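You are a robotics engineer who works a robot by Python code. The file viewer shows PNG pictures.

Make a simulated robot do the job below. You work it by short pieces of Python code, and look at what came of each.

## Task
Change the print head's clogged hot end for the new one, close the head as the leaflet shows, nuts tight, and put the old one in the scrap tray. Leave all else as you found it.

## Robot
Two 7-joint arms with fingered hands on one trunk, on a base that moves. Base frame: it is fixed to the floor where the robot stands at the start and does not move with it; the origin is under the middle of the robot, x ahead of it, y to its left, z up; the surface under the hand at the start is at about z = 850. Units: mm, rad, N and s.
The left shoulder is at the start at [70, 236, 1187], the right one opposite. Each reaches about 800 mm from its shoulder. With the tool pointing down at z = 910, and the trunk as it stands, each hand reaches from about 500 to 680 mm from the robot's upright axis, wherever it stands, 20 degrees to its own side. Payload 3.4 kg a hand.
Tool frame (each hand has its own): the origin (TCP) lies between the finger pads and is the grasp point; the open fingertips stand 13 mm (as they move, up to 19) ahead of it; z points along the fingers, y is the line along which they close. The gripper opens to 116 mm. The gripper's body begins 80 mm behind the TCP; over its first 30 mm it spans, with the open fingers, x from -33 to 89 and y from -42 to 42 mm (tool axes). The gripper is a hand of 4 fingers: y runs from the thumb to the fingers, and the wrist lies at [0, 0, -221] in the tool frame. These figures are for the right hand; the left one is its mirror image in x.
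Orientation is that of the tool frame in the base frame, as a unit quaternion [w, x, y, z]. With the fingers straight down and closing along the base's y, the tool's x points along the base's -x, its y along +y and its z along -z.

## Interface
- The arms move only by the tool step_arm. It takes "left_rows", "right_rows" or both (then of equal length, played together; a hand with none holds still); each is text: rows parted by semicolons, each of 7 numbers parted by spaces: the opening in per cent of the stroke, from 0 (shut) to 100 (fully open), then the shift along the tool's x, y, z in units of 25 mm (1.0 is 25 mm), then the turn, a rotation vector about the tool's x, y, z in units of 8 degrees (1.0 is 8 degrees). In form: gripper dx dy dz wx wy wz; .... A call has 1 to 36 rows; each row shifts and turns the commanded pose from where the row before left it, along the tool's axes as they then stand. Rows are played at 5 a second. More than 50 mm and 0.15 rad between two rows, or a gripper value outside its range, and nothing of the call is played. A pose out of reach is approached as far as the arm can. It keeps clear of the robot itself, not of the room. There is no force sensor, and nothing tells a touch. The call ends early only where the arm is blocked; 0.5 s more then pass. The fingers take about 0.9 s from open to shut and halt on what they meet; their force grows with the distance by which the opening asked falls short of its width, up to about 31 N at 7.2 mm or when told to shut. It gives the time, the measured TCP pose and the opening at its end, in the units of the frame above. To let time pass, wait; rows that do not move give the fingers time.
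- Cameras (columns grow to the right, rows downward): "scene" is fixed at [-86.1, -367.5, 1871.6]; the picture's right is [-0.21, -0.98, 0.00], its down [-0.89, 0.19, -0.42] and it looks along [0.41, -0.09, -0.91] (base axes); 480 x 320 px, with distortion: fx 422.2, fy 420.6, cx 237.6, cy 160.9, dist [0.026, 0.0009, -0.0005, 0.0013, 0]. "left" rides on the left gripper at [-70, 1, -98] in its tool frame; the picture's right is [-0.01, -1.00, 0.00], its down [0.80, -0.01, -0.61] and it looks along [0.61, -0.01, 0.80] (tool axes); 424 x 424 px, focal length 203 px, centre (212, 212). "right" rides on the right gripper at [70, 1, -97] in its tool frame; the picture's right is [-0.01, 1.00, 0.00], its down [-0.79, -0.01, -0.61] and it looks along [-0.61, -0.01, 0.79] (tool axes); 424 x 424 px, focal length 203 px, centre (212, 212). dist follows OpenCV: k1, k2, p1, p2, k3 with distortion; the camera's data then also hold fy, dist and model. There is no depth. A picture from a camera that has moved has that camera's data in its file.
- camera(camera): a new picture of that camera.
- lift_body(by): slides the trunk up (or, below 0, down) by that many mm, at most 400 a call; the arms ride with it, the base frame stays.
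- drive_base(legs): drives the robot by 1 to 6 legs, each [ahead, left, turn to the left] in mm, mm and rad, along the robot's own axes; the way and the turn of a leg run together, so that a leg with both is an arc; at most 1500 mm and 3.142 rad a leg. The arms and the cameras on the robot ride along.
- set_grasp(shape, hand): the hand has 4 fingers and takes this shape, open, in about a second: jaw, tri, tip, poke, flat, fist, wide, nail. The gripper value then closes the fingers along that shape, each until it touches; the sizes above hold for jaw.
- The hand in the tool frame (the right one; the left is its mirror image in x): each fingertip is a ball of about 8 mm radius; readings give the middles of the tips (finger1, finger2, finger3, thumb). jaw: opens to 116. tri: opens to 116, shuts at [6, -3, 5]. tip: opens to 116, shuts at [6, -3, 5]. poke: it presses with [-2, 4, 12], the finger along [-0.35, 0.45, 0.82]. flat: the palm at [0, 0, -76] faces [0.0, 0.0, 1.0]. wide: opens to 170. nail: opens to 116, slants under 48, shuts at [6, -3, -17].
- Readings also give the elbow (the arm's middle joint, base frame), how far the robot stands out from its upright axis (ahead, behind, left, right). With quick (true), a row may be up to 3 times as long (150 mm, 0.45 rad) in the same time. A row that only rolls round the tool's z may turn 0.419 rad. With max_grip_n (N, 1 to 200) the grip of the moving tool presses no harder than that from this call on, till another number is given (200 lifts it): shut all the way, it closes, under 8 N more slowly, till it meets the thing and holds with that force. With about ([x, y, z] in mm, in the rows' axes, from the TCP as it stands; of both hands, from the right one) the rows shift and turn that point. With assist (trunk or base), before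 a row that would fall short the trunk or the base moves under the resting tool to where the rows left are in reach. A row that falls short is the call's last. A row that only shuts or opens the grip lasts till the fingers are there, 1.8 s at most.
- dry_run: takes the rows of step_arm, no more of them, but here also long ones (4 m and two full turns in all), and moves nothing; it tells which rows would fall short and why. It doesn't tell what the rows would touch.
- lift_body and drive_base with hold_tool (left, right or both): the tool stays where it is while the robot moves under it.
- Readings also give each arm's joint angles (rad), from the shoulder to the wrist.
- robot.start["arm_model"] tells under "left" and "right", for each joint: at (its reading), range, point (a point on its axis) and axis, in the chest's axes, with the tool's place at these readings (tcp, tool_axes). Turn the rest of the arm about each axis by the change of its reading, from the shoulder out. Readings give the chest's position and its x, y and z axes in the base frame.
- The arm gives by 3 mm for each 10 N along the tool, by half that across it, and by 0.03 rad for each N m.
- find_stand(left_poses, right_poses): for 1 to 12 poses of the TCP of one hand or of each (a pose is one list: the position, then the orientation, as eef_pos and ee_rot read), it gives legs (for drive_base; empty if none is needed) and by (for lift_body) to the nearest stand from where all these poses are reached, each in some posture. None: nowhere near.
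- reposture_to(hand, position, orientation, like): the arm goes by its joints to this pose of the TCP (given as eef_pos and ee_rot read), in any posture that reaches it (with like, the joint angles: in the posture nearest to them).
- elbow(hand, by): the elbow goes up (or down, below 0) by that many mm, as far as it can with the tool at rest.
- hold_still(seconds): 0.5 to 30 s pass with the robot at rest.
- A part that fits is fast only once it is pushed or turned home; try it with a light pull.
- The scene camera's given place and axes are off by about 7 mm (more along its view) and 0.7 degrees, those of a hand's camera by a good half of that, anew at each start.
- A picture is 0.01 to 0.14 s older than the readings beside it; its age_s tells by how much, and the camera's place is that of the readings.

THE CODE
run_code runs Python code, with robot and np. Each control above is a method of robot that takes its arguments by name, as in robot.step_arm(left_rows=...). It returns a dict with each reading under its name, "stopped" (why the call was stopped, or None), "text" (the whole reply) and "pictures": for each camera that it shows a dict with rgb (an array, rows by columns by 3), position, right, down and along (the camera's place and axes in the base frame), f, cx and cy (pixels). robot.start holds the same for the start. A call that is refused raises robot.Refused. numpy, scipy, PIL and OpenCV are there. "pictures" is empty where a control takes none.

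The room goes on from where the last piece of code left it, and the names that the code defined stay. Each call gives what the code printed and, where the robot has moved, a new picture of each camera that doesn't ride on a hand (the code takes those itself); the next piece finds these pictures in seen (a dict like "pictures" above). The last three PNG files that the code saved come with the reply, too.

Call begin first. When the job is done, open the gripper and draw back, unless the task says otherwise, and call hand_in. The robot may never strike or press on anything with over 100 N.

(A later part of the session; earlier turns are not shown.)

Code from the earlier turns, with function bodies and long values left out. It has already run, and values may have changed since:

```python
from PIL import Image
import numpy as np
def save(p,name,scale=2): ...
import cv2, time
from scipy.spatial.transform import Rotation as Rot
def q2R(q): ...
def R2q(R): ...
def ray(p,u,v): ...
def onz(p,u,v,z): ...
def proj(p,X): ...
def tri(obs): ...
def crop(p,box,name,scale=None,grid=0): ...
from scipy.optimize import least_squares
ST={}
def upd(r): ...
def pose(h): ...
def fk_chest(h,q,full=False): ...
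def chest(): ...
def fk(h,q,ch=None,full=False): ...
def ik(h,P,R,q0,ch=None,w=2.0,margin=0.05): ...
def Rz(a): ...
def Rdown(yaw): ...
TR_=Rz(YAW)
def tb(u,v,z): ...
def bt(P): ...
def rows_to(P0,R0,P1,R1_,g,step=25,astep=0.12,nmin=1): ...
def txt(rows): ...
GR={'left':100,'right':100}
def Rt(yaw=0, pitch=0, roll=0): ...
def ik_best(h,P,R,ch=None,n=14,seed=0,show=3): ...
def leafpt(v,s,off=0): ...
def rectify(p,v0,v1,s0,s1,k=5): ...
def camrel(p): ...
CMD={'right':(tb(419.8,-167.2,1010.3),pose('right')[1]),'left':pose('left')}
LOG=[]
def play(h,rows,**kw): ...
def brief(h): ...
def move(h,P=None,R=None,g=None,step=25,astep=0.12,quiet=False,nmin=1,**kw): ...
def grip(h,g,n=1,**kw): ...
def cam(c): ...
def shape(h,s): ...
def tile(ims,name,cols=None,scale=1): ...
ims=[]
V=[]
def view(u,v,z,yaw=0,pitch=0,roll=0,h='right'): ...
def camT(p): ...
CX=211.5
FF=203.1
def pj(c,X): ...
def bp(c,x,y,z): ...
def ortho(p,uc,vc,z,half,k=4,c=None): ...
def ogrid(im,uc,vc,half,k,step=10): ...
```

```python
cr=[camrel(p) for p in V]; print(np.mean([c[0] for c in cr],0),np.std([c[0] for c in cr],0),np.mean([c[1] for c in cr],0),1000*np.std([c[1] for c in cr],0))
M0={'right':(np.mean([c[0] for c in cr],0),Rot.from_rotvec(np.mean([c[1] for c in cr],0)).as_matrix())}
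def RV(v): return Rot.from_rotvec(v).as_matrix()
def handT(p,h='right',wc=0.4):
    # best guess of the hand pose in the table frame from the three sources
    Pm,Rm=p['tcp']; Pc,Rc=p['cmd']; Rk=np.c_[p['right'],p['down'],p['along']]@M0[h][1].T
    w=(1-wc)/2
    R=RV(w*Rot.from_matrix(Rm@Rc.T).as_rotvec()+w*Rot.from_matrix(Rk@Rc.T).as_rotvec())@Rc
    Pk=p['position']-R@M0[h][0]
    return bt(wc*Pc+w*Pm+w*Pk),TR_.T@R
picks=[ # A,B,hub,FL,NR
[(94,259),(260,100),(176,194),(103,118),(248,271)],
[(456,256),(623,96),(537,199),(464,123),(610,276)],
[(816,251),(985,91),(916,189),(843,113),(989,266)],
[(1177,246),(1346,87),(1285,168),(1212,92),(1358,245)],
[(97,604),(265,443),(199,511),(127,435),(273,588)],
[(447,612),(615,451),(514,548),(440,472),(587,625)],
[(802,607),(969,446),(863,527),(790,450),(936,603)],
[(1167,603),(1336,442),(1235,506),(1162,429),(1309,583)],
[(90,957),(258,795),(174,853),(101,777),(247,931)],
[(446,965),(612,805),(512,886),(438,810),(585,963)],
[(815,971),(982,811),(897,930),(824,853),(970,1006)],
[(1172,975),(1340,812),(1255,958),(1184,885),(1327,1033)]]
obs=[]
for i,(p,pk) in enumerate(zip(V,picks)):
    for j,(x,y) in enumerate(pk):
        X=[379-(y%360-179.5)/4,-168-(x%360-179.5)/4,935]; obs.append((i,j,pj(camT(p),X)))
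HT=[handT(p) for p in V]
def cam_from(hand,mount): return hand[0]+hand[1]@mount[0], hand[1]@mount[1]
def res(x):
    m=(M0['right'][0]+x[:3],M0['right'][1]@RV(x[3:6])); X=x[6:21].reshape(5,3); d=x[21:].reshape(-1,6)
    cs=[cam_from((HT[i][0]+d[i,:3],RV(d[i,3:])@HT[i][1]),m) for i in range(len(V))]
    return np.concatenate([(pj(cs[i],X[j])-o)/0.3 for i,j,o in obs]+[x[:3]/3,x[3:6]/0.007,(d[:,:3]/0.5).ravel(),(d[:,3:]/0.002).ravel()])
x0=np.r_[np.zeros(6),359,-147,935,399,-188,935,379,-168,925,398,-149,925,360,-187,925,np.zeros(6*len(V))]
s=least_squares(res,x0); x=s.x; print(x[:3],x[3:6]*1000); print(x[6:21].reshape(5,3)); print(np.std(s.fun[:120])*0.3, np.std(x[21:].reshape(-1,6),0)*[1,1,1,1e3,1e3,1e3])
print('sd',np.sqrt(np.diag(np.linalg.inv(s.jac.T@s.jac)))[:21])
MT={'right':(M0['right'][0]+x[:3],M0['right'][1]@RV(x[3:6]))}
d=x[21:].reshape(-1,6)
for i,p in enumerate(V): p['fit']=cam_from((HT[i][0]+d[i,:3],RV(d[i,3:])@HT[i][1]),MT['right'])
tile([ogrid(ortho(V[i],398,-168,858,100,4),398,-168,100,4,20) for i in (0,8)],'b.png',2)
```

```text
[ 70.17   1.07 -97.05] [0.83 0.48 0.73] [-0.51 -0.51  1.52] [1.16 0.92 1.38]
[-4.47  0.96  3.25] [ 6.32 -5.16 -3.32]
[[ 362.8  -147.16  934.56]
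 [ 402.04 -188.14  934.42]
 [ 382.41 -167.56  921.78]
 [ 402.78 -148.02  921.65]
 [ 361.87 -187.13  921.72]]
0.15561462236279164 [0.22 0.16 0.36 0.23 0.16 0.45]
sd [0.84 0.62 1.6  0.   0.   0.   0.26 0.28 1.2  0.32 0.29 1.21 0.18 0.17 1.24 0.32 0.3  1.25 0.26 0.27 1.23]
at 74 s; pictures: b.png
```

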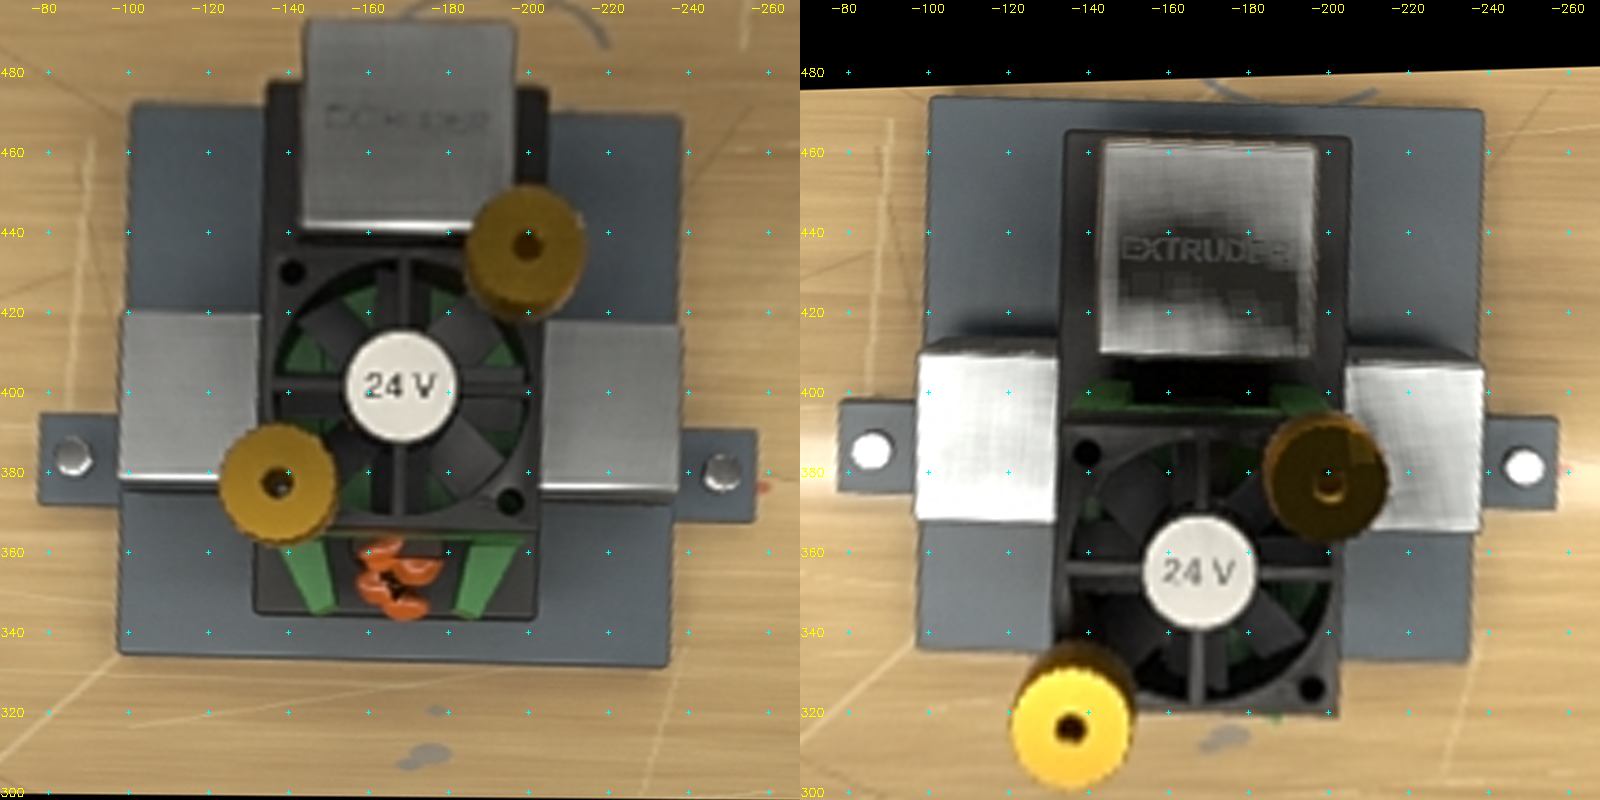

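```python
move('right',tb(382,-175,1010),Rt(0))
Rl=Rt(0,0,-1.3)
q,e=ik('left',tb(312,-20,975),Rl,np.array(ST['left_joint angles']));print(q,e)
rows=rows_to(*CMD['left'],tb(320,20,1000),Rl,0)
print(robot.dry_run(left_rows=txt(rows))['text'])
```

```text
r cmd [ 382. -175. 1010.] meas-cmd [-0.7  0.7  0.1] rot(mrad) [-1.  4. -1.] open 115.7 q [ 0.95  0.93 -1.31  2.1   1.14 -1.54 -0.44] 
[ 0.19  0.74 -1.    1.8  -1.08  0.64 -1.68] 0.10616107042163432
every row is in reach
left fingertips at the last pose, as now bent (base frame): [[331.0, -84.0, 933.0], [295.0, -72.0, 933.0], [283.0, -105.0, 1060.0], [319.0, -117.0, 1060.0]]
at 75 s; pictures: scene
```

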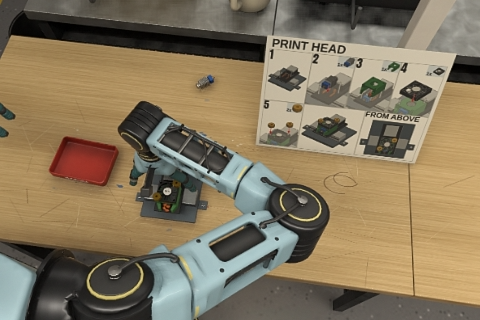

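```python
move('left',tb(320,20,1000),Rl,g=6)
print(bt(ST['left_elbow']))
VL=[cam('left')]
move('left',tb(312,-40,962),Rl); VL.append(cam('left'))
print(bt(ST['left_elbow']))
save(VL[-1],'a.png'); save(cam('right'),'b.png')
```

```text
l cmd [ 320.   20. 1000.] meas-cmd [-2.2 -2.8 -0.3] rot(mrad) [-2.  4. -2.] open 7.4 q [ 0.44  0.96 -1.26  1.88 -0.68  0.57 -1.9 ] 
[ 151.05  443.3  1195.6 ]
l cmd [312. -40. 962.] meas-cmd [-0.9 -2.3 -1.2] rot(mrad) [-1.  4.  1.] open 7.4 q [ 0.43  0.75 -1.33  1.74 -0.76  0.48 -1.9 ] 
[ 170.59  403.3  1157.6 ]
at 79 s; pictures: scene, a.png, b.png
```

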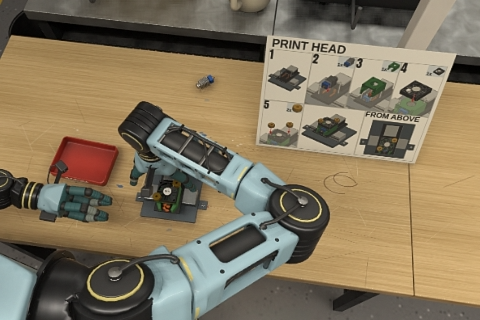

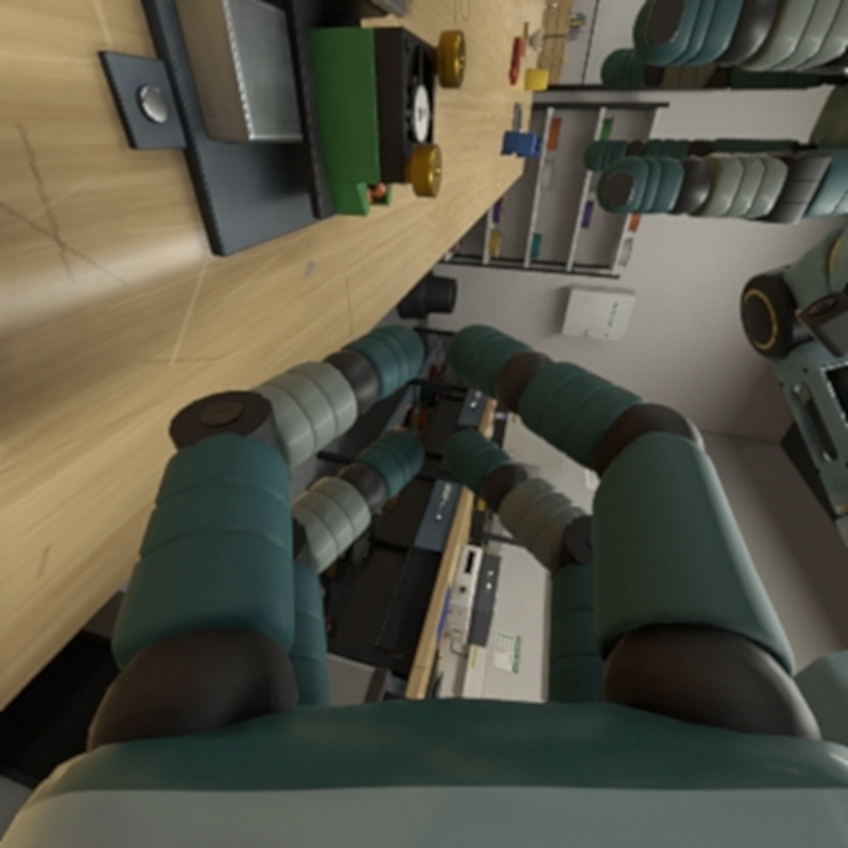

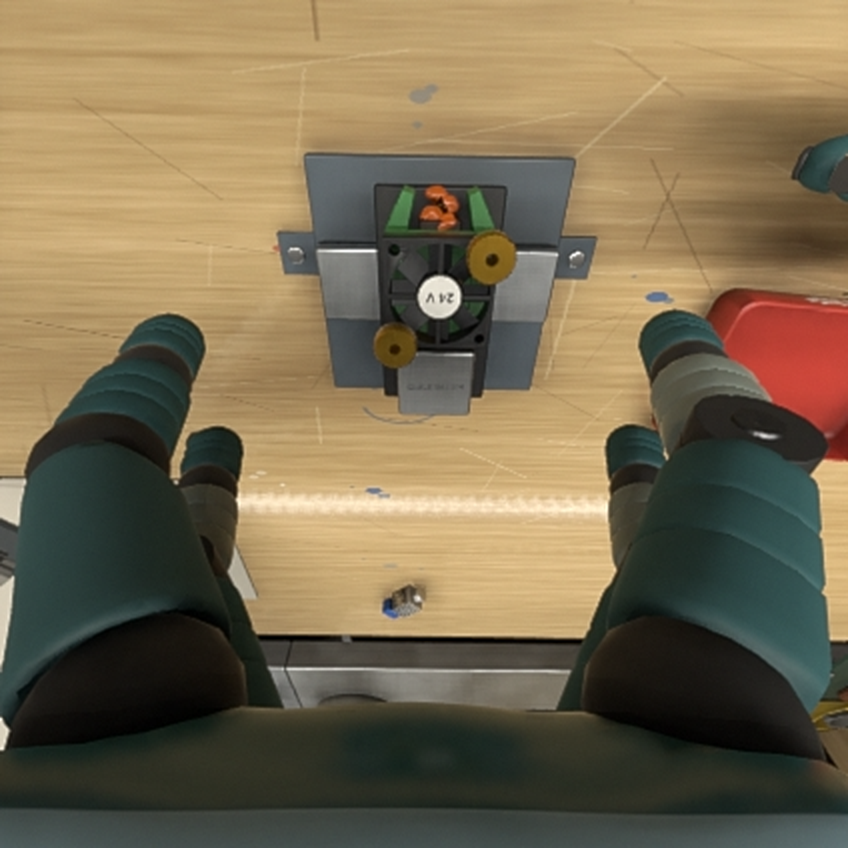

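```python
def vcam(c,T,up=(0,0,1)):
    T=np.array(T,float); a=T-c[0]; D=np.linalg.norm(a); a/=D; r=np.cross(a,up); r/=np.linalg.norm(r); d=np.cross(a,r); return T,r,d,a,D
def zoom(p,T,half=40,k=10,c=None,up=(0,0,1),curves=None,gam=1.0,hy=None):
    c=c or camT(p); T,r,d,a,D=vcam(c,T,up); hy=hy or half
    n=int(2*half*k); g=(np.arange(n)-(n-1)/2)/k; ny=int(2*hy*k); gy=(np.arange(ny)-(ny-1)/2)/k
    X=T+g[None,:,None]*r+gy[:,None,None]*d; m=pj(c,X).astype(np.float32)
    im=cv2.remap(p['rgb'],m[...,0],m[...,1],cv2.INTER_CUBIC)
    if gam!=1: im=(255*(im/255.)**gam).astype(np.uint8)
    for cv_ in curves or []:
        w=np.asarray(cv_,float).reshape(-1,3)-c[0]; s=D/(w@a); xy=np.c_[(w@r)*s*k+(n-1)/2,(w@d)*s*k+(ny-1)/2]
        for q in xy: cv2.circle(im,(int(round(q[0])),int(round(q[1]))),1,(255,0,255) ,-1)
    return im
def unzoom(p,T,x,y,half=40,k=10,c=None,up=(0,0,1),hy=None):
    c=c or camT(p); T,r,d,a,D=vcam(c,T,up); hy=hy or half; n=int(2*half*k); ny=int(2*hy*k)
    return pj(c,T+(x-(n-1)/2)/k*r+(y-(ny-1)/2)/k*d)
def circ(C,r,n=24,a0=0,a1=2*np.pi):
    t=np.linspace(a0,a1,n,endpoint=False); return np.array(C,float)+np.c_[r*np.cos(t),r*np.sin(t),0*t]
def seg(A,B,n=12): return np.linspace(np.array(A,float),np.array(B,float),n)
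HC=np.array([382.38,-167.6,0]); PSI=np.arctan2(-188.14+147.16,402.04-362.8)+np.pi/4; print(PSI)
def H(a,b,z): return HC+Rz(PSI)@np.array([a,b,z],float)
def toH(X): return Rz(PSI).T@(np.array(X,float)-HC)
def rect(a0,a1,b0,b1,z,n=12): 
    c=[H(a0,b0,z),H(a1,b0,z),H(a1,b1,z),H(a0,b1,z)]; return np.concatenate([seg(c[i],c[(i+1)%4],n) for i in range(4)])
move('left',tb(324,-40,962),Rl); L2=cam('left')
NA=H(-20,20,934.5);NB=H(20,-20,934.5)
cur=[circ(NA,10),circ(NB,10),rect(-25,25,-25,25,921.7),circ(H(0,0,921.7),9.5),rect(-48.5,89,-69,69,858)]
Image.fromarray(zoom(L2,H(0,0,900),75,8,curves=cur,gam=0.7,hy=55)).save('a.png')
for X in [(472.5,-100.8),(469,-238.7),(334.5,-97.3),(331.3,-235.2)]: print(toH([*X,858]))
```

```text
-0.021686950930176807
l cmd [324. -40. 962.] meas-cmd [ 0.7 -3.5 -1.2] rot(mrad) [-1.  4.  1.] open 7.4 q [ 0.46  0.73 -1.32  1.7  -0.76  0.5  -1.89] 
[ 88.65  68.74 858.  ]
[ 88.14 -69.2  858.  ]
[-49.39  69.25 858.  ]
[-49.6  -68.69 858.  ]
at 80 s; pictures: scene, a.png
```

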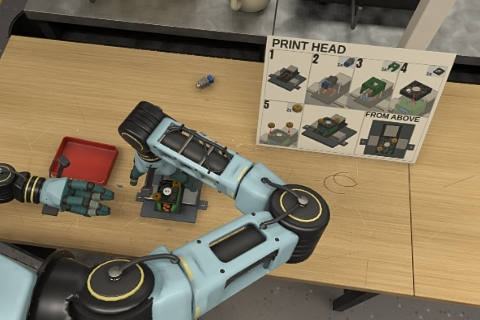

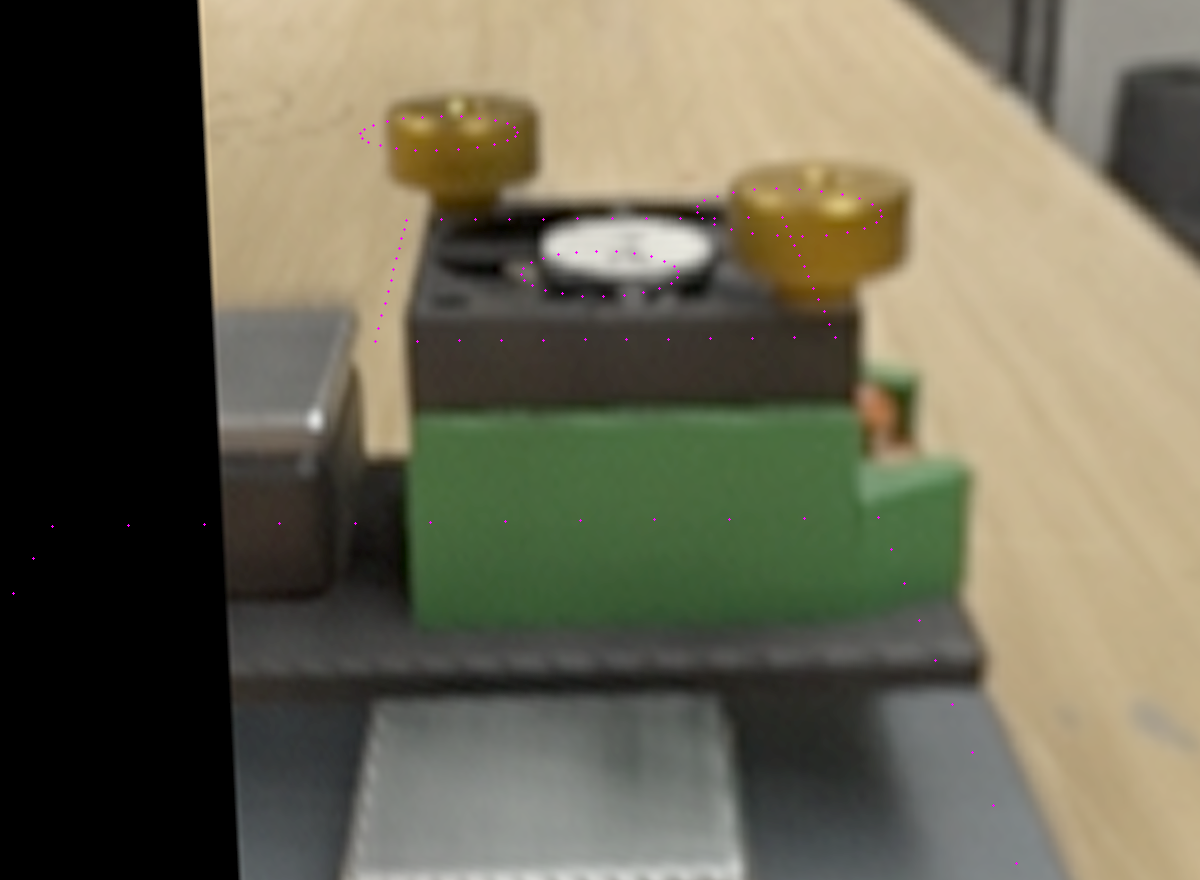

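```python
def fit_pose(c0,pts,sp=3,sr=0.007,spx=0.3):
    def f(x):
        c=(c0[0]+x[:3],RV(x[3:])@c0[1]); return np.concatenate([(pj(c,X)-o)/spx for X,o in pts]+[x[:3]/sp,x[3:]/sr])
    s=least_squares(f,np.zeros(6)); print('fit',s.x[:3],s.x[3:]*1000,'res',np.round(s.fun[:-6]*spx,1)); return (c0[0]+s.x[:3],RV(s.x[3:])@c0[1])
uz=lambda x,y: unzoom(L2,H(0,0,900),x,y,75,8,hy=55)
pts=[(NB,uz(463,110)),(NA,uz(820,183)),(H(0,0,921.8),uz(626,246)),(H(20,20,921.7),uz(452,300)),(H(25,25,921.7),uz(410,320)),(H(-25,25,921.7),uz(861,315))]
L2['fit']=fit_pose(camT(L2),pts); CL=L2['fit']
M0['left']=(np.array([-70,1,-98.]),Rot.from_rotvec(np.mean([camrel(p)[1] for p in VL+[L2]],0)).as_matrix())
def pinch_pose(Xp,yaw,px=19,pz=4.5,py=0):
    R=Rt(yaw); return tb(*Xp)-R@np.array([px,py,pz]),R
P,R=pinch_pose([NA[0],NA[1],950],0.0); move('right',P,R,g=30,nmin=6)
grip('right',30)
pr=cam('right'); pl=cam('left'); pl['fit']=CL
def fitc(p,h='right'): p['fit']=cam_from(handT(p,h),MT[h]); return p
fitc(pr)
def tipsT(p,h='right'):
    P,R=handT(p,h); return P+p['tips']@R.T
def sph(C,r,c,n=20):
    a=C-c[0];a/=np.linalg.norm(a);e1=np.cross(a,[0.3,0.1,1]);e1/=np.linalg.norm(e1);e2=np.cross(a,e1);t=np.linspace(0,2*np.pi,n,endpoint=False)
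    return C+r*(np.cos(t)[:,None]*e1+np.sin(t)[:,None]*e2)
T=tipsT(pr);print(T)
Image.fromarray(zoom(pl,H(0,0,935),60,10,curves=cur[:3]+[sph(t,8,CL) for t in T],gam=0.7,hy=45)).save('a.png')
Image.fromarray(zoom(pr,H(-10,20,940),55,9,up=(1,0,0),curves=cur[:3]+[sph(t,8,pr['fit']) for t in T],gam=0.7)).save('b.png')
```

```text
fit [ 3.98  1.49 -0.62] [ 7.54 -2.44 -3.59] res [-0.   0.2 -0.4 -0.4 -0.3  0.  -0.3  0.4  0.5 -0.6  0.4  0.4]
r cmd [ 381.82 -147.17  954.5 ] meas-cmd [ 1.2  2.2 -0.8] rot(mrad) [-1.  4. -1.] open 31.5 q [ 0.88  0.8  -1.38  1.97  1.01 -1.46 -0.41] 
right g 30 open 33.4 [[19.1, 24.8, 5.4], [-19.8, 25.1, 5.2], [-19.1, -26.3, 4.6], [19.1, -24.5, 5.0]]
[[ 362.97 -120.86  948.89]
 [ 401.87 -120.57  949.04]
 [ 401.16 -171.97  949.66]
 [ 362.96 -170.16  949.31]]
at 83 s; pictures: scene, a.png, b.png
```

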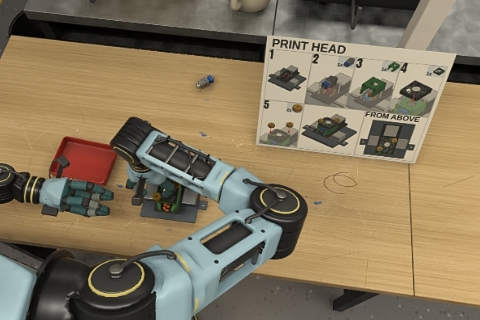

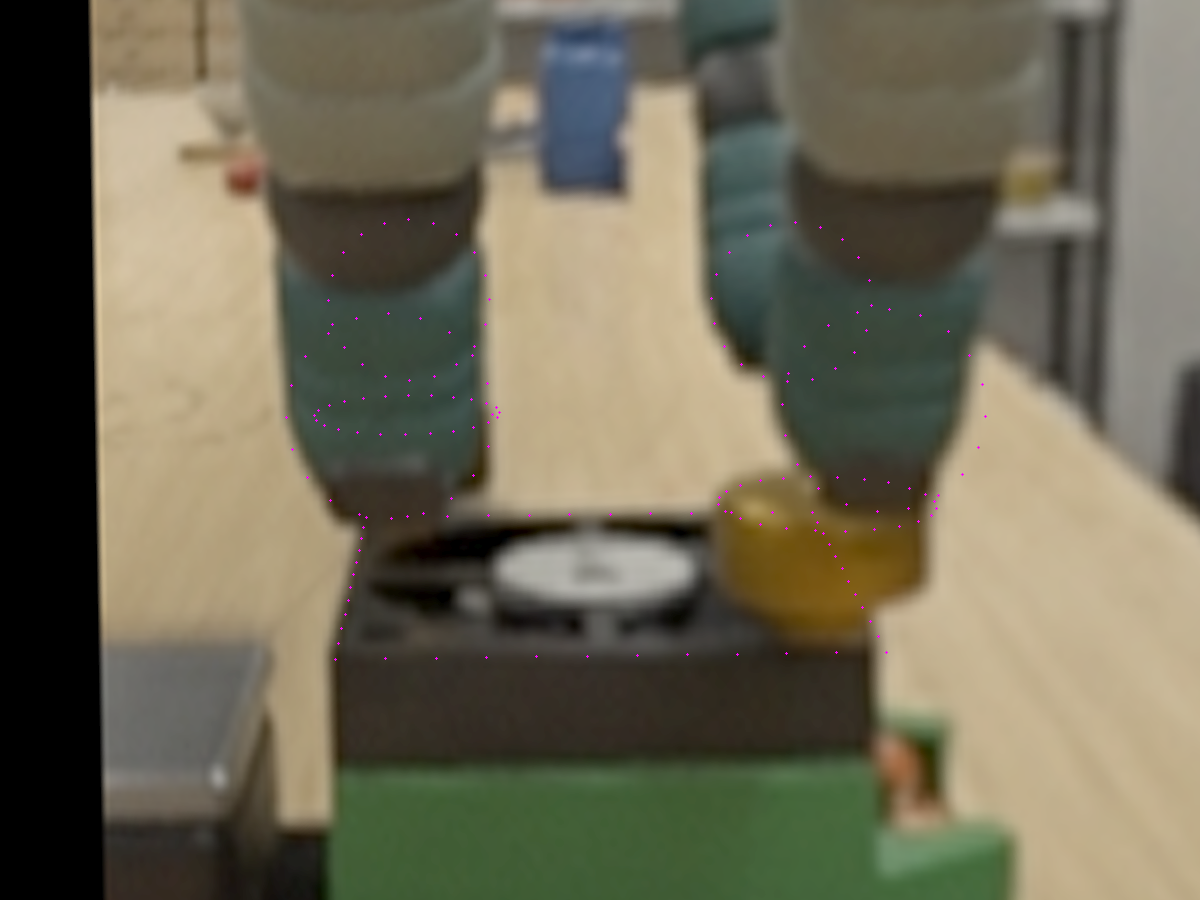

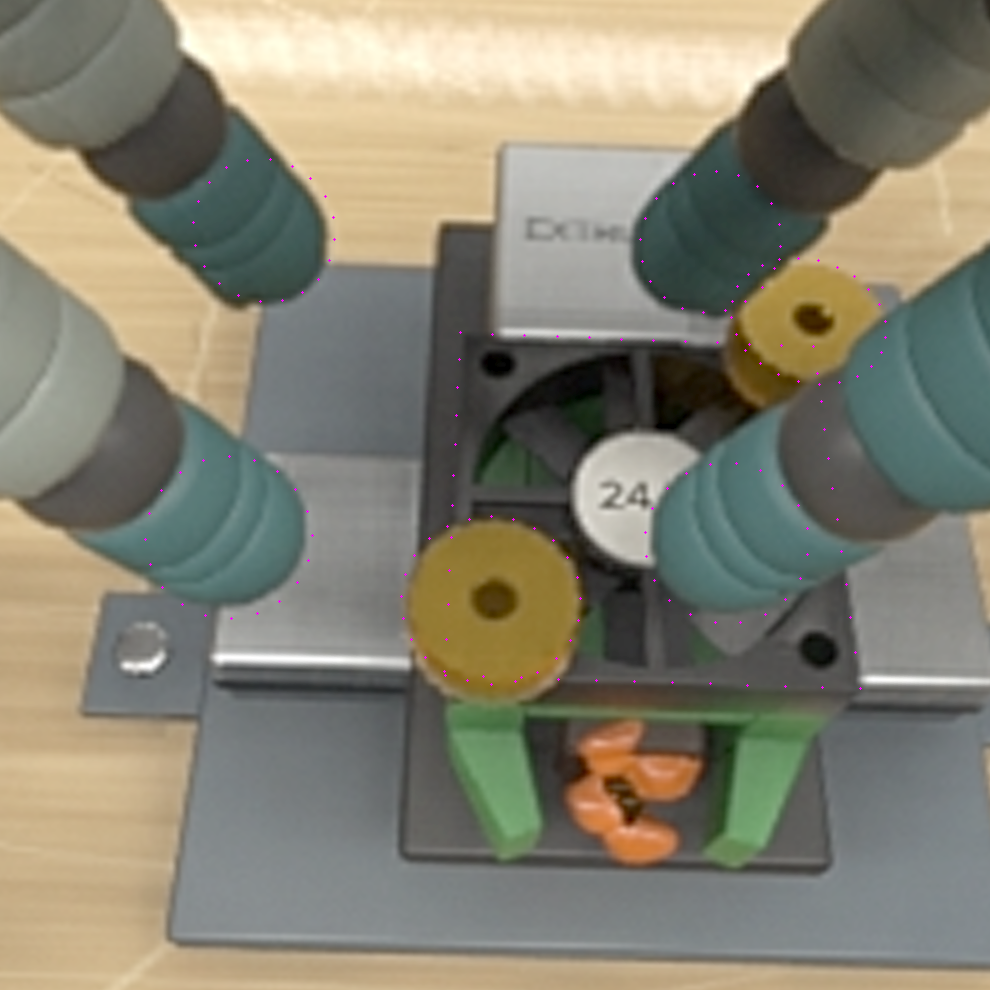

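```python
def finger_mask(p):
    hsv=cv2.cvtColor(p['rgb'],cv2.COLOR_RGB2HSV); m=((hsv[...,0]>75)&(hsv[...,0]<97)&(hsv[...,1]>70)).astype(np.uint8)
    m=cv2.morphologyEx(m,cv2.MORPH_OPEN,np.ones((3,3),np.uint8)); return cv2.dilate(m,np.ones((7,7),np.uint8))>0
def esearch(p,c,X,Tn,R=2.5,thr=10,chan=None,sign=0,mask=True):
    if 'f32' not in p: p['f32']=np.sqrt(p['rgb'].astype(np.float32)/255)*0+p['rgb'].astype(np.float32); p['mask']=finger_mask(p)
    im=p['f32']; a=pj(c,X); t=pj(c,X+0.1*Tn)-a; t/=np.linalg.norm(t,axis=1)[:,None]; n=np.c_[t[:,1],-t[:,0]]
    s=np.arange(-R-0.75,R+0.76,0.125); prof=0
    for o in(-0.7,0,0.7):
        q=a[:,None]+s[None,:,None]*n[:,None]+o*t[:,None]
        prof=prof+cv2.remap(im,q[...,0].astype(np.float32),q[...,1].astype(np.float32),cv2.INTER_CUBIC)/3
    g=prof[:,10:]-prof[:,:-10]; sm=s[5:-5]
    G=np.linalg.norm(g,axis=2)/1.73 if chan is None else (g@np.array(chan,float))
    if chan is not None: G=np.abs(G) if sign==0 else G*sign
    i=G.argmax(1); mx=G.max(1); ok=(i>0)&(i<len(sm)-1)&(mx>thr)&(a.min(1)>4)&(a.max(1)<419)
    w=np.clip(G-0.7*mx[:,None],0,None)*(np.abs(sm[None]-sm[i][:,None])<1.0); off=(w*sm).sum(1)/(w.sum(1)+1e-9)
    if mask:
        ai=np.clip(a.round().astype(int),0,423); ok&=~p['mask'][ai[:,1],ai[:,0]]
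    return a+off[:,None]*n,n,ok
def cseg(A,B,ds=3):
    A=np.array(A,float);B=np.array(B,float);L=np.linalg.norm(B-A);n=max(2,int(round(L/ds)));return seg(A,B,n),np.tile((B-A)/L,(n,1))
def ccirc(C,r,n=24,a0=0,a1=2*np.pi):
    t=np.linspace(a0,a1,n,endpoint=False); return circ(C,r,n,a0,a1),np.c_[-np.sin(t),np.cos(t),0*t]
def hidden(c,X,boxes):
    # boxes in head frame
    o=toH(c[0]); Xh=(X-HC)@Rz(PSI); d=o-Xh; hid=np.zeros(len(X),bool)
    for lo,hi in boxes:
        with np.errstate(all='ignore'):
            t0=(np.array(lo)-Xh)/d; t1=(np.array(hi)-Xh)/d
        tn=np.minimum(t0,t1).max(1); tf=np.maximum(t0,t1).min(1); hid|=(tn<tf)&(tf>0.02)&(tn>0.0)
    return hid
# a first look at the fixed parts at their own heights
tile([ogrid(ortho(V[i],398,-168,z,80,3),398,-168,80,3,20) for z in (876,886,910) for i in (0,8,3,6)],'a.png',4)
res_=np.array([bt(l[3]-l[1]) for l in LOG if l[0]=='right']); print(res_.mean(0),res_.std(0))
```

```text
[0.53 0.42 0.27] [0.9  0.75 0.81]
at 83 s; pictures: a.png
```

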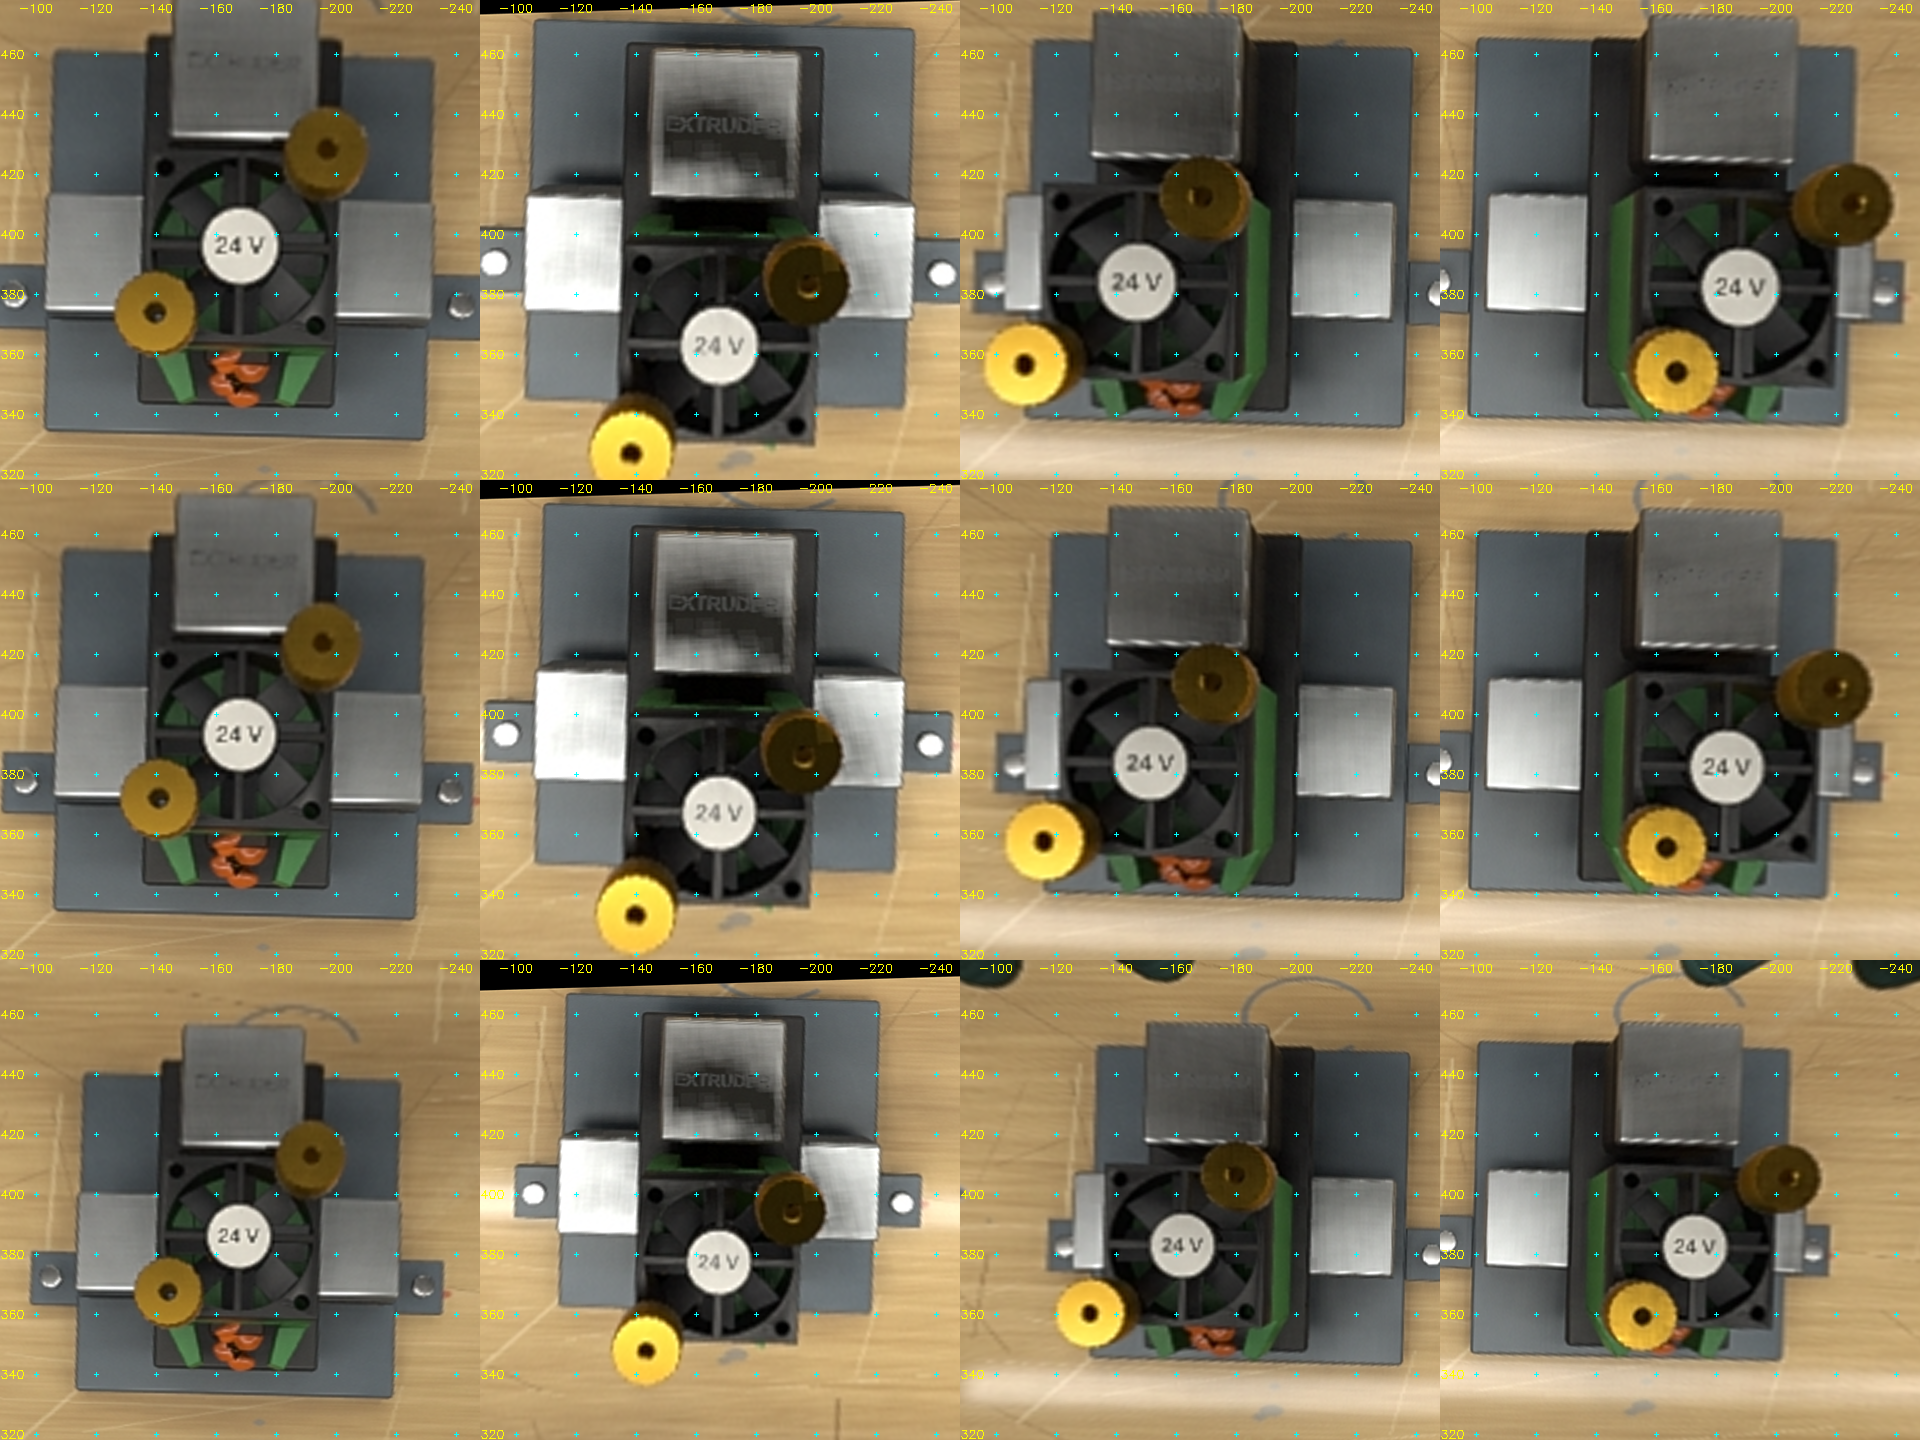

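```python
BX={'plate':[-49.5,88.5,69,858],'blocks':[-9,29,64,876],'carr':[-38.5,79,31,886],'motor':[34.5,75.5,20.5,909]}
def boxes_static(): return [((b[0]+.3,-b[2]+.3,850),(b[1]-.3,b[2]-.3,b[3]-.3)) for k,b in BX.items() if k!='plate']
BOX_ASM=[((-26,-26,886),(26,26,922)),((-40,-26,886),(-25,26,905)),((-31,9,921),(-9,31,936)),((9,-31,921),(31,-9,936))]
def box_pts(name,b,side,ts):
    a0,a1,w,z=b
    A,B={0:((a0,-w),(a0,w)),1:((a1,-w),(a1,w)),2:((a0,w),(a1,w)),3:((a0,-w),(a1,-w))}[side]
    A=H(*A,z);B=H(*B,z); return A+ts[:,None]*(B-A),np.tile((B-A)/np.linalg.norm(B-A),(len(ts),1))
def static_obs(p,c,R=2.5,extra=BOX_ASM):
    o=toH(c[0]); out=[]
    for name,b in BX.items():
        for side in range(4):
            if not [o[0]>b[0]+2,o[0]<b[1]-2,o[1]<b[2]-2,o[1]>-b[2]+2][side]: continue
            L=2*b[2] if side<2 else b[1]-b[0]; ts=np.linspace(3/L,1-3/L,max(3,int(L/4)))
            X,Tn=box_pts(name,b,side,ts); ok=~hidden(c,X,boxes_static()+extra)
            Xh=(X-HC)@Rz(PSI)
            if name=='blocks' and side<2: ok&=np.abs(Xh[:,1])>34
            if name=='plate' and side>=2: ok&=np.abs(Xh[:,0]-1)>15
            if not ok.any(): continue
            e,n,k=esearch(p,c,X,Tn,R); ok&=k
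            if ok.any(): out.append((name,side,ts[ok],e[ok],n[ok]))
    return out
names=list(BX)
for it in range(3):
    OB=[static_obs(p,p['fit'],2.5 if it==0 else 1.5) for p in V]
    HUB=[esearch(p,p['fit'],*ccirc(H(0,0,921.75),9.4),1.5) for p in V]
    def res(x):
        global HC,PSI
        m=(M0['right'][0]+x[:3],M0['right'][1]@RV(x[3:6])); X=x[6:21].reshape(5,3); bx=dict(zip(names,x[21:37].reshape(4,4))); HC=np.r_[x[37:39],0];PSI=x[39]; d=x[41:].reshape(-1,6)
        cs=[cam_from((HT[i][0]+d[i,:3],RV(d[i,3:])@HT[i][1]),m) for i in range(len(V))]
        r=[]
        for i,ob in enumerate(OB):
            for name,side,ts,e,n in ob: r.append(((pj(cs[i],box_pts(name,bx[name],side,ts)[0])-e)*n).sum(1))
            e,n,k=HUB[i]; r.append(((pj(cs[i],circ(X[2],x[40]))-e)*n).sum(1)[k])
        r=np.concatenate(r)/0.25; r=np.sign(r)*np.sqrt(np.log1p(r*r))*0.6
        return np.concatenate([r]+[(pj(cs[i],X[j])-o)/0.25 for i,j,o in obs]+[x[:3]/3,x[3:6]/0.007,(d[:,:3]/0.5).ravel(),(d[:,3:]/0.002).ravel(),[toH((X[0]+X[1])/2)[0]/0.01]])
    if it==0: x0=np.r_[x[:21],np.array([BX[k] for k in names]).ravel(),HC[:2],PSI,9.4,x[21:]]
    s=least_squares(res,x0,x_scale=np.r_[1,1,1,.005,.005,.005,np.ones(33),.01,1,np.tile([1,1,1,.005,.005,.005],12)],max_nfev=15); x0=s.x; res(x0)
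    BX=dict(zip(names,x0[21:37].reshape(4,4))); MT['right']=(M0['right'][0]+x0[:3],M0['right'][1]@RV(x0[3:6])); d=x0[41:].reshape(-1,6)
    for i,p in enumerate(V): p['fit']=cam_from((HT[i][0]+d[i,:3],RV(d[i,3:])@HT[i][1]),MT['right'])
    print(s.cost,len(s.fun),x0[:3],x0[3:6]*1e3,HC,PSI,x0[40]); print(BX); print([toH(X) for X in x0[6:21].reshape(5,3)]); print(d.std(0)*[1,1,1,1e3,1e3,1e3])
print('sd',np.sqrt(np.diag(np.linalg.inv(s.jac.T@s.jac)))[:9])
```

```text
242.75101564149438 2164 [-4.45  0.95  2.95] [ 4.51 -5.26 -3.07] [ 382.45 -167.65    0.  ] -0.024626812974770977 9.730839650420913
{'plate': array([-49.87,  89.66,  69.77, 857.38]), 'blocks': array([ -8.86,  29.15,  63.79, 877.7 ]), 'carr': array([-39.87,  79.79,  31.88, 882.84]), 'motor': array([ 35.35,  75.07,  19.9 , 909.66])}
[array([-20.05,  19.93, 935.33]), array([ 20.05, -19.98, 935.3 ]), array([ -0.06,   0.03, 922.78]), array([ 19.82,  20.01, 922.59]), array([-20.01, -19.97, 922.58])]
[0.18 0.16 0.46 0.61 0.8  0.72]
199.5694005625991 2139 [-4.43  0.93  2.9 ] [ 4.55 -5.11 -3.18] [ 382.47 -167.64    0.  ] -0.024396920668689075 9.727515863372632
{'plate': array([-49.92,  89.78,  69.83, 857.24]), 'blocks': array([ -8.87,  29.19,  63.82, 877.64]), 'carr': array([-39.91,  79.72,  31.88, 882.91]), 'motor': array([ 35.19,  74.97,  19.83, 909.79])}
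[array([-20.06,  19.93, 935.32]), array([ 20.06, -19.99, 935.29]), array([ -0.07,   0.03, 922.76]), array([ 19.82,  20.01, 922.57]), array([-20.03, -19.98, 922.56])]
[0.19 0.16 0.47 0.68 0.72 0.69]
198.0954383718112 2139 [-4.42  0.93  2.9 ] [ 4.49 -5.1  -3.21] [ 382.47 -167.65    0.  ] -0.024378666625637146 9.727775138219577
{'plate': array([-49.92,  89.77,  69.82, 857.26]), 'blocks': array([ -8.87,  29.19,  63.82, 877.65]), 'carr': array([-39.9 ,  79.71,  31.87, 882.97]), 'motor': array([ 35.19,  74.94,  19.8 , 909.84])}
[array([-20.06,  19.93, 935.33]), array([ 20.06, -19.99, 935.29]), array([ -0.07,   0.03, 922.77]), array([ 19.82,  20.02, 922.58]), array([-20.03, -19.98, 922.57])]
[0.19 0.16 0.47 0.68 0.73 0.7 ]
sd [0.58 0.32 1.39 0.   0.   0.   0.21 0.24 1.09]
at 83 s; pictures: none, as the robot has not moved
```

```python
def loc(p,extra=BOX_ASM,hub=False,h='right',verbose=True,sp=0.7,sr=0.002):
    hd=handT(p,h); x=np.zeros(6)
    def mk(x): return (hd[0]+x[:3],RV(x[3:])@hd[1])
    for it in range(3):
        c=cam_from(mk(x),MT[h]); ob=static_obs(p,c,3 if it==0 else 1.5,extra)
        Xs=[box_pts(n_,BX[n_],sd,ts)[0] for n_,sd,ts,e,n in ob];Es=[o[3] for o in ob];Ns=[o[4] for o in ob]
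        if hub:
            X,Tn=ccirc(H(0,0,922.77),9.73); e,n,k=esearch(p,c,X,Tn,3 if it==0 else 1.5,thr=50); Xs.append(X[k]);Es.append(e[k]);Ns.append(n[k])
        X=np.concatenate(Xs);E=np.concatenate(Es);N=np.concatenate(Ns)
        def f(x):
            r=((pj(cam_from(mk(x),MT[h]),X)-E)*N).sum(1)/0.25; return np.r_[np.sign(r)*np.sqrt(np.log1p(r*r))*0.6,x[:3]/sp,x[3:]/sr]
        s=least_squares(f,x,x_scale=[1,1,1,.005,.005,.005]); x=s.x
    p['hand']=mk(x); p['fit']=cam_from(p['hand'],MT[h])
    r=((pj(p['fit'],X)-E)*N).sum(1); Pc,Rc=p['cmd']
    if verbose: print('loc n',len(r),'inl',(np.abs(r)<0.4).sum(),'hand',p['hand'][0],'-cmd',p['hand'][0]-bt(Pc),'rot',(1000*Rot.from_matrix(p['hand'][1]@(TR_.T@Rc).T).as_rotvec()).round(1))
    return p
def tipsT(p,h='right'):
    P,R=p.get('hand') or handT(p,h); return P+p['tips']@R.T
def hp(p,x): return p['hand'][0]+p['hand'][1]@np.array(x,float)
NA=H(-20,20,935.3);NB=H(20,-20,935.3)
cur=[circ(NA,10),circ(NB,10),rect(-25,25,-25,25,922.6),circ(H(0,0,922.7),9.7)]
pts=[(NB,uz(463,110)),(NA,uz(820,183)),(H(0,0,922.7),uz(626,246)),(H(20,20,922.6),uz(452,300)),(H(25,25,922.6),uz(410,320)),(H(-25,25,922.6),uz(861,315))]
del L2['fit']; CL=fit_pose(camT(L2),pts); L2['fit']=CL
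def shift(h,d,**kw): return move(h,CMD[h][0]+tb(*d),**kw)
PIN=np.array([19,0,4.8])
pr=loc(cam('right'),hub=True); print(hp(pr,PIN),NA)
d=np.r_[NA[:2],938]-hp(pr,PIN); shift('right',d,step=6)
pr=loc(cam('right'),hub=True); print(hp(pr,PIN),NA)
d=np.r_[NA[:2],932.2]-hp(pr,PIN); shift('right',d,step=4)
pr=loc(cam('right'),hub=True); print(hp(pr,PIN),NA)
def look(T,half=45,curves=None,name='a.png',extra=BOX_ASM,hub=False,k=None,up=None,gam=0.75):
    pr=loc(cam('right'),extra=extra,hub=hub); pl=cam('left'); pl['fit']=CL; k=k or 400/half
    up=up if up is not None else -pr['hand'][1][:,0]
    tile([zoom(pr,T,half,k,up=up,curves=curves,gam=gam),zoom(pl,T,half,k,curves=curves,gam=gam)],name); return pr,pl
pr,pl=look(NA-[0,0,4],40,hub=True)
```

```text
fit [ 5.68  2.6  -0.83] [13.35 -2.77  3.47] res [-0.2  0.  -0.4 -0.3 -0.3 -0.  -0.2  0.4  0.6 -0.6  0.5  0.5]
loc n 90 inl 81 hand [ 382.37 -145.3   954.07] -cmd [ 0.55  1.88 -0.43] rot [-0.   2.3  0.6]
[ 363.36 -145.31  949.31] [ 362.96 -147.17  935.3 ]
r cmd [ 381.43 -149.03  943.19] meas-cmd [ 0.   2.  -0.1] rot(mrad) [-0.  2. -1.] open 33.4 q [ 0.87  0.8  -1.39  1.95  0.99 -1.44 -0.42] 
loc n 91 inl 80 hand [ 381.66 -147.53  943.63] -cmd [0.23 1.49 0.44] rot [-0.5  2.2  1.3]
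[ 362.64 -147.56  938.87] [ 362.96 -147.17  935.3 ]
r cmd [ 381.74 -148.63  936.52] meas-cmd [-0.4  1.5  0.4] rot(mrad) [-4. -1.  1.] open 33.4 q [ 0.86  0.79 -1.4   1.94  0.98 -1.43 -0.42] 
loc n 86 inl 73 hand [ 381.38 -146.89  937.8 ] -cmd [-0.36  1.74  1.29] rot [-3.1  0.8  2.2]
[ 362.38 -146.95  933.02] [ 362.96 -147.17  935.3 ]
loc n 85 inl 72 hand [ 381.38 -146.9   937.81] -cmd [-0.36  1.74  1.29] rot [-3.1  0.8  2.2]
at 84 s; pictures: scene, a.png
```

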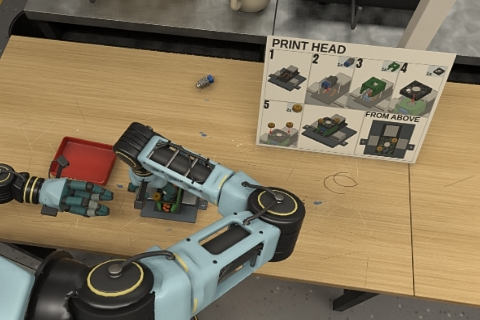

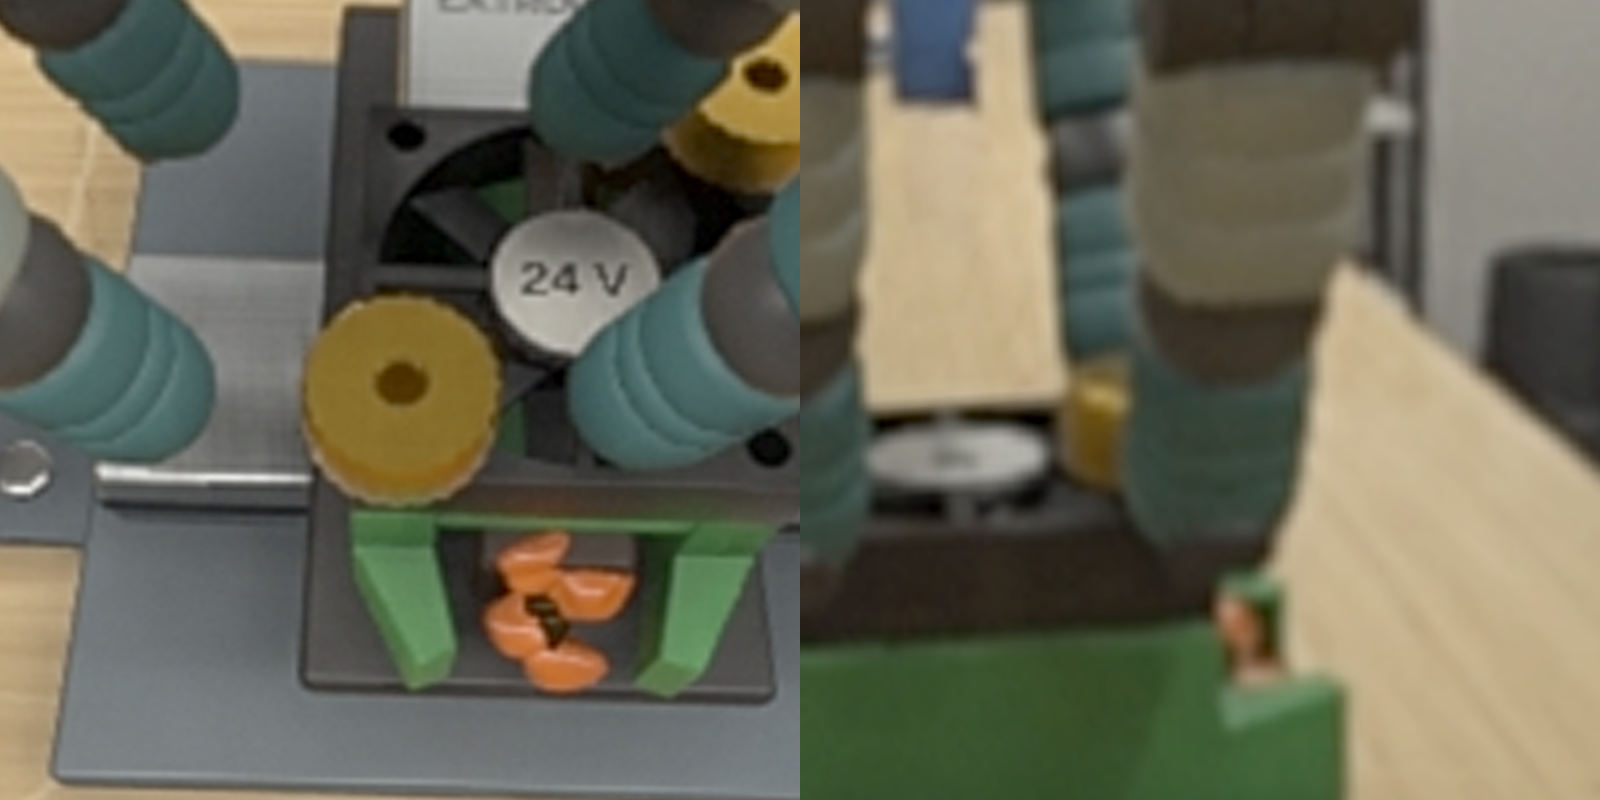

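```python
PIN=np.array([19,0.8,4.8])
grip('right',22)
pr=loc(cam('right'),hub=True); print(hp(pr,PIN),NA)
d=np.r_[NA[:2],931.8]-hp(pr,PIN); shift('right',d,step=4)
pr=loc(cam('right'),hub=True); print(hp(pr,PIN),NA)
grip('right',0,max_grip_n=20); brief('right')
pr,pl=look(NA-[0,0,4],40,hub=True)
```

```text
right g 22 open 25.4 [[19.3, 22.9, 5.1], [-19.2, 20.6, 3.5], [-18.7, -20.0, 3.8], [17.7, -23.4, 4.7]]
loc n 81 inl 74 hand [ 381.   -148.55  936.69] -cmd [-0.74  0.09  0.17] rot [-0.4  1.7  0.2]
[ 362.   -147.75  931.92] [ 362.96 -147.17  935.3 ]
r cmd [ 382.71 -148.05  936.4 ] meas-cmd [ 0.   1.2 -0.8] rot(mrad) [-3.  4. -1.] open 25.7 q [ 0.85  0.79 -1.4   1.93  0.98 -1.42 -0.42] 
loc n 80 inl 68 hand [ 382.87 -147.58  936.34] -cmd [ 0.16  0.47 -0.06] rot [-1.4  2.6  0.3]
[ 363.86 -146.79  931.59] [ 362.96 -147.17  935.3 ]
right g 0 open 13.5 [[19.3, 18.4, 4.7], [-19.6, 12.6, 3.9], [-18.4, -9.0, 5.4], [18.3, -17.1, 5.0]]
r cmd [ 382.71 -148.05  936.4 ] meas-cmd [ 0.3  0.9 -1.1] rot(mrad) [-1.  4. -1.] open 13.5 q [ 0.85  0.79 -1.4   1.93  0.98 -1.42 -0.43] 
loc n 67 inl 60 hand [ 383.14 -147.84  935.99] -cmd [ 0.43  0.21 -0.41] rot [-0.8  2.7  0.3]
at 87 s; pictures: scene, a.png
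```

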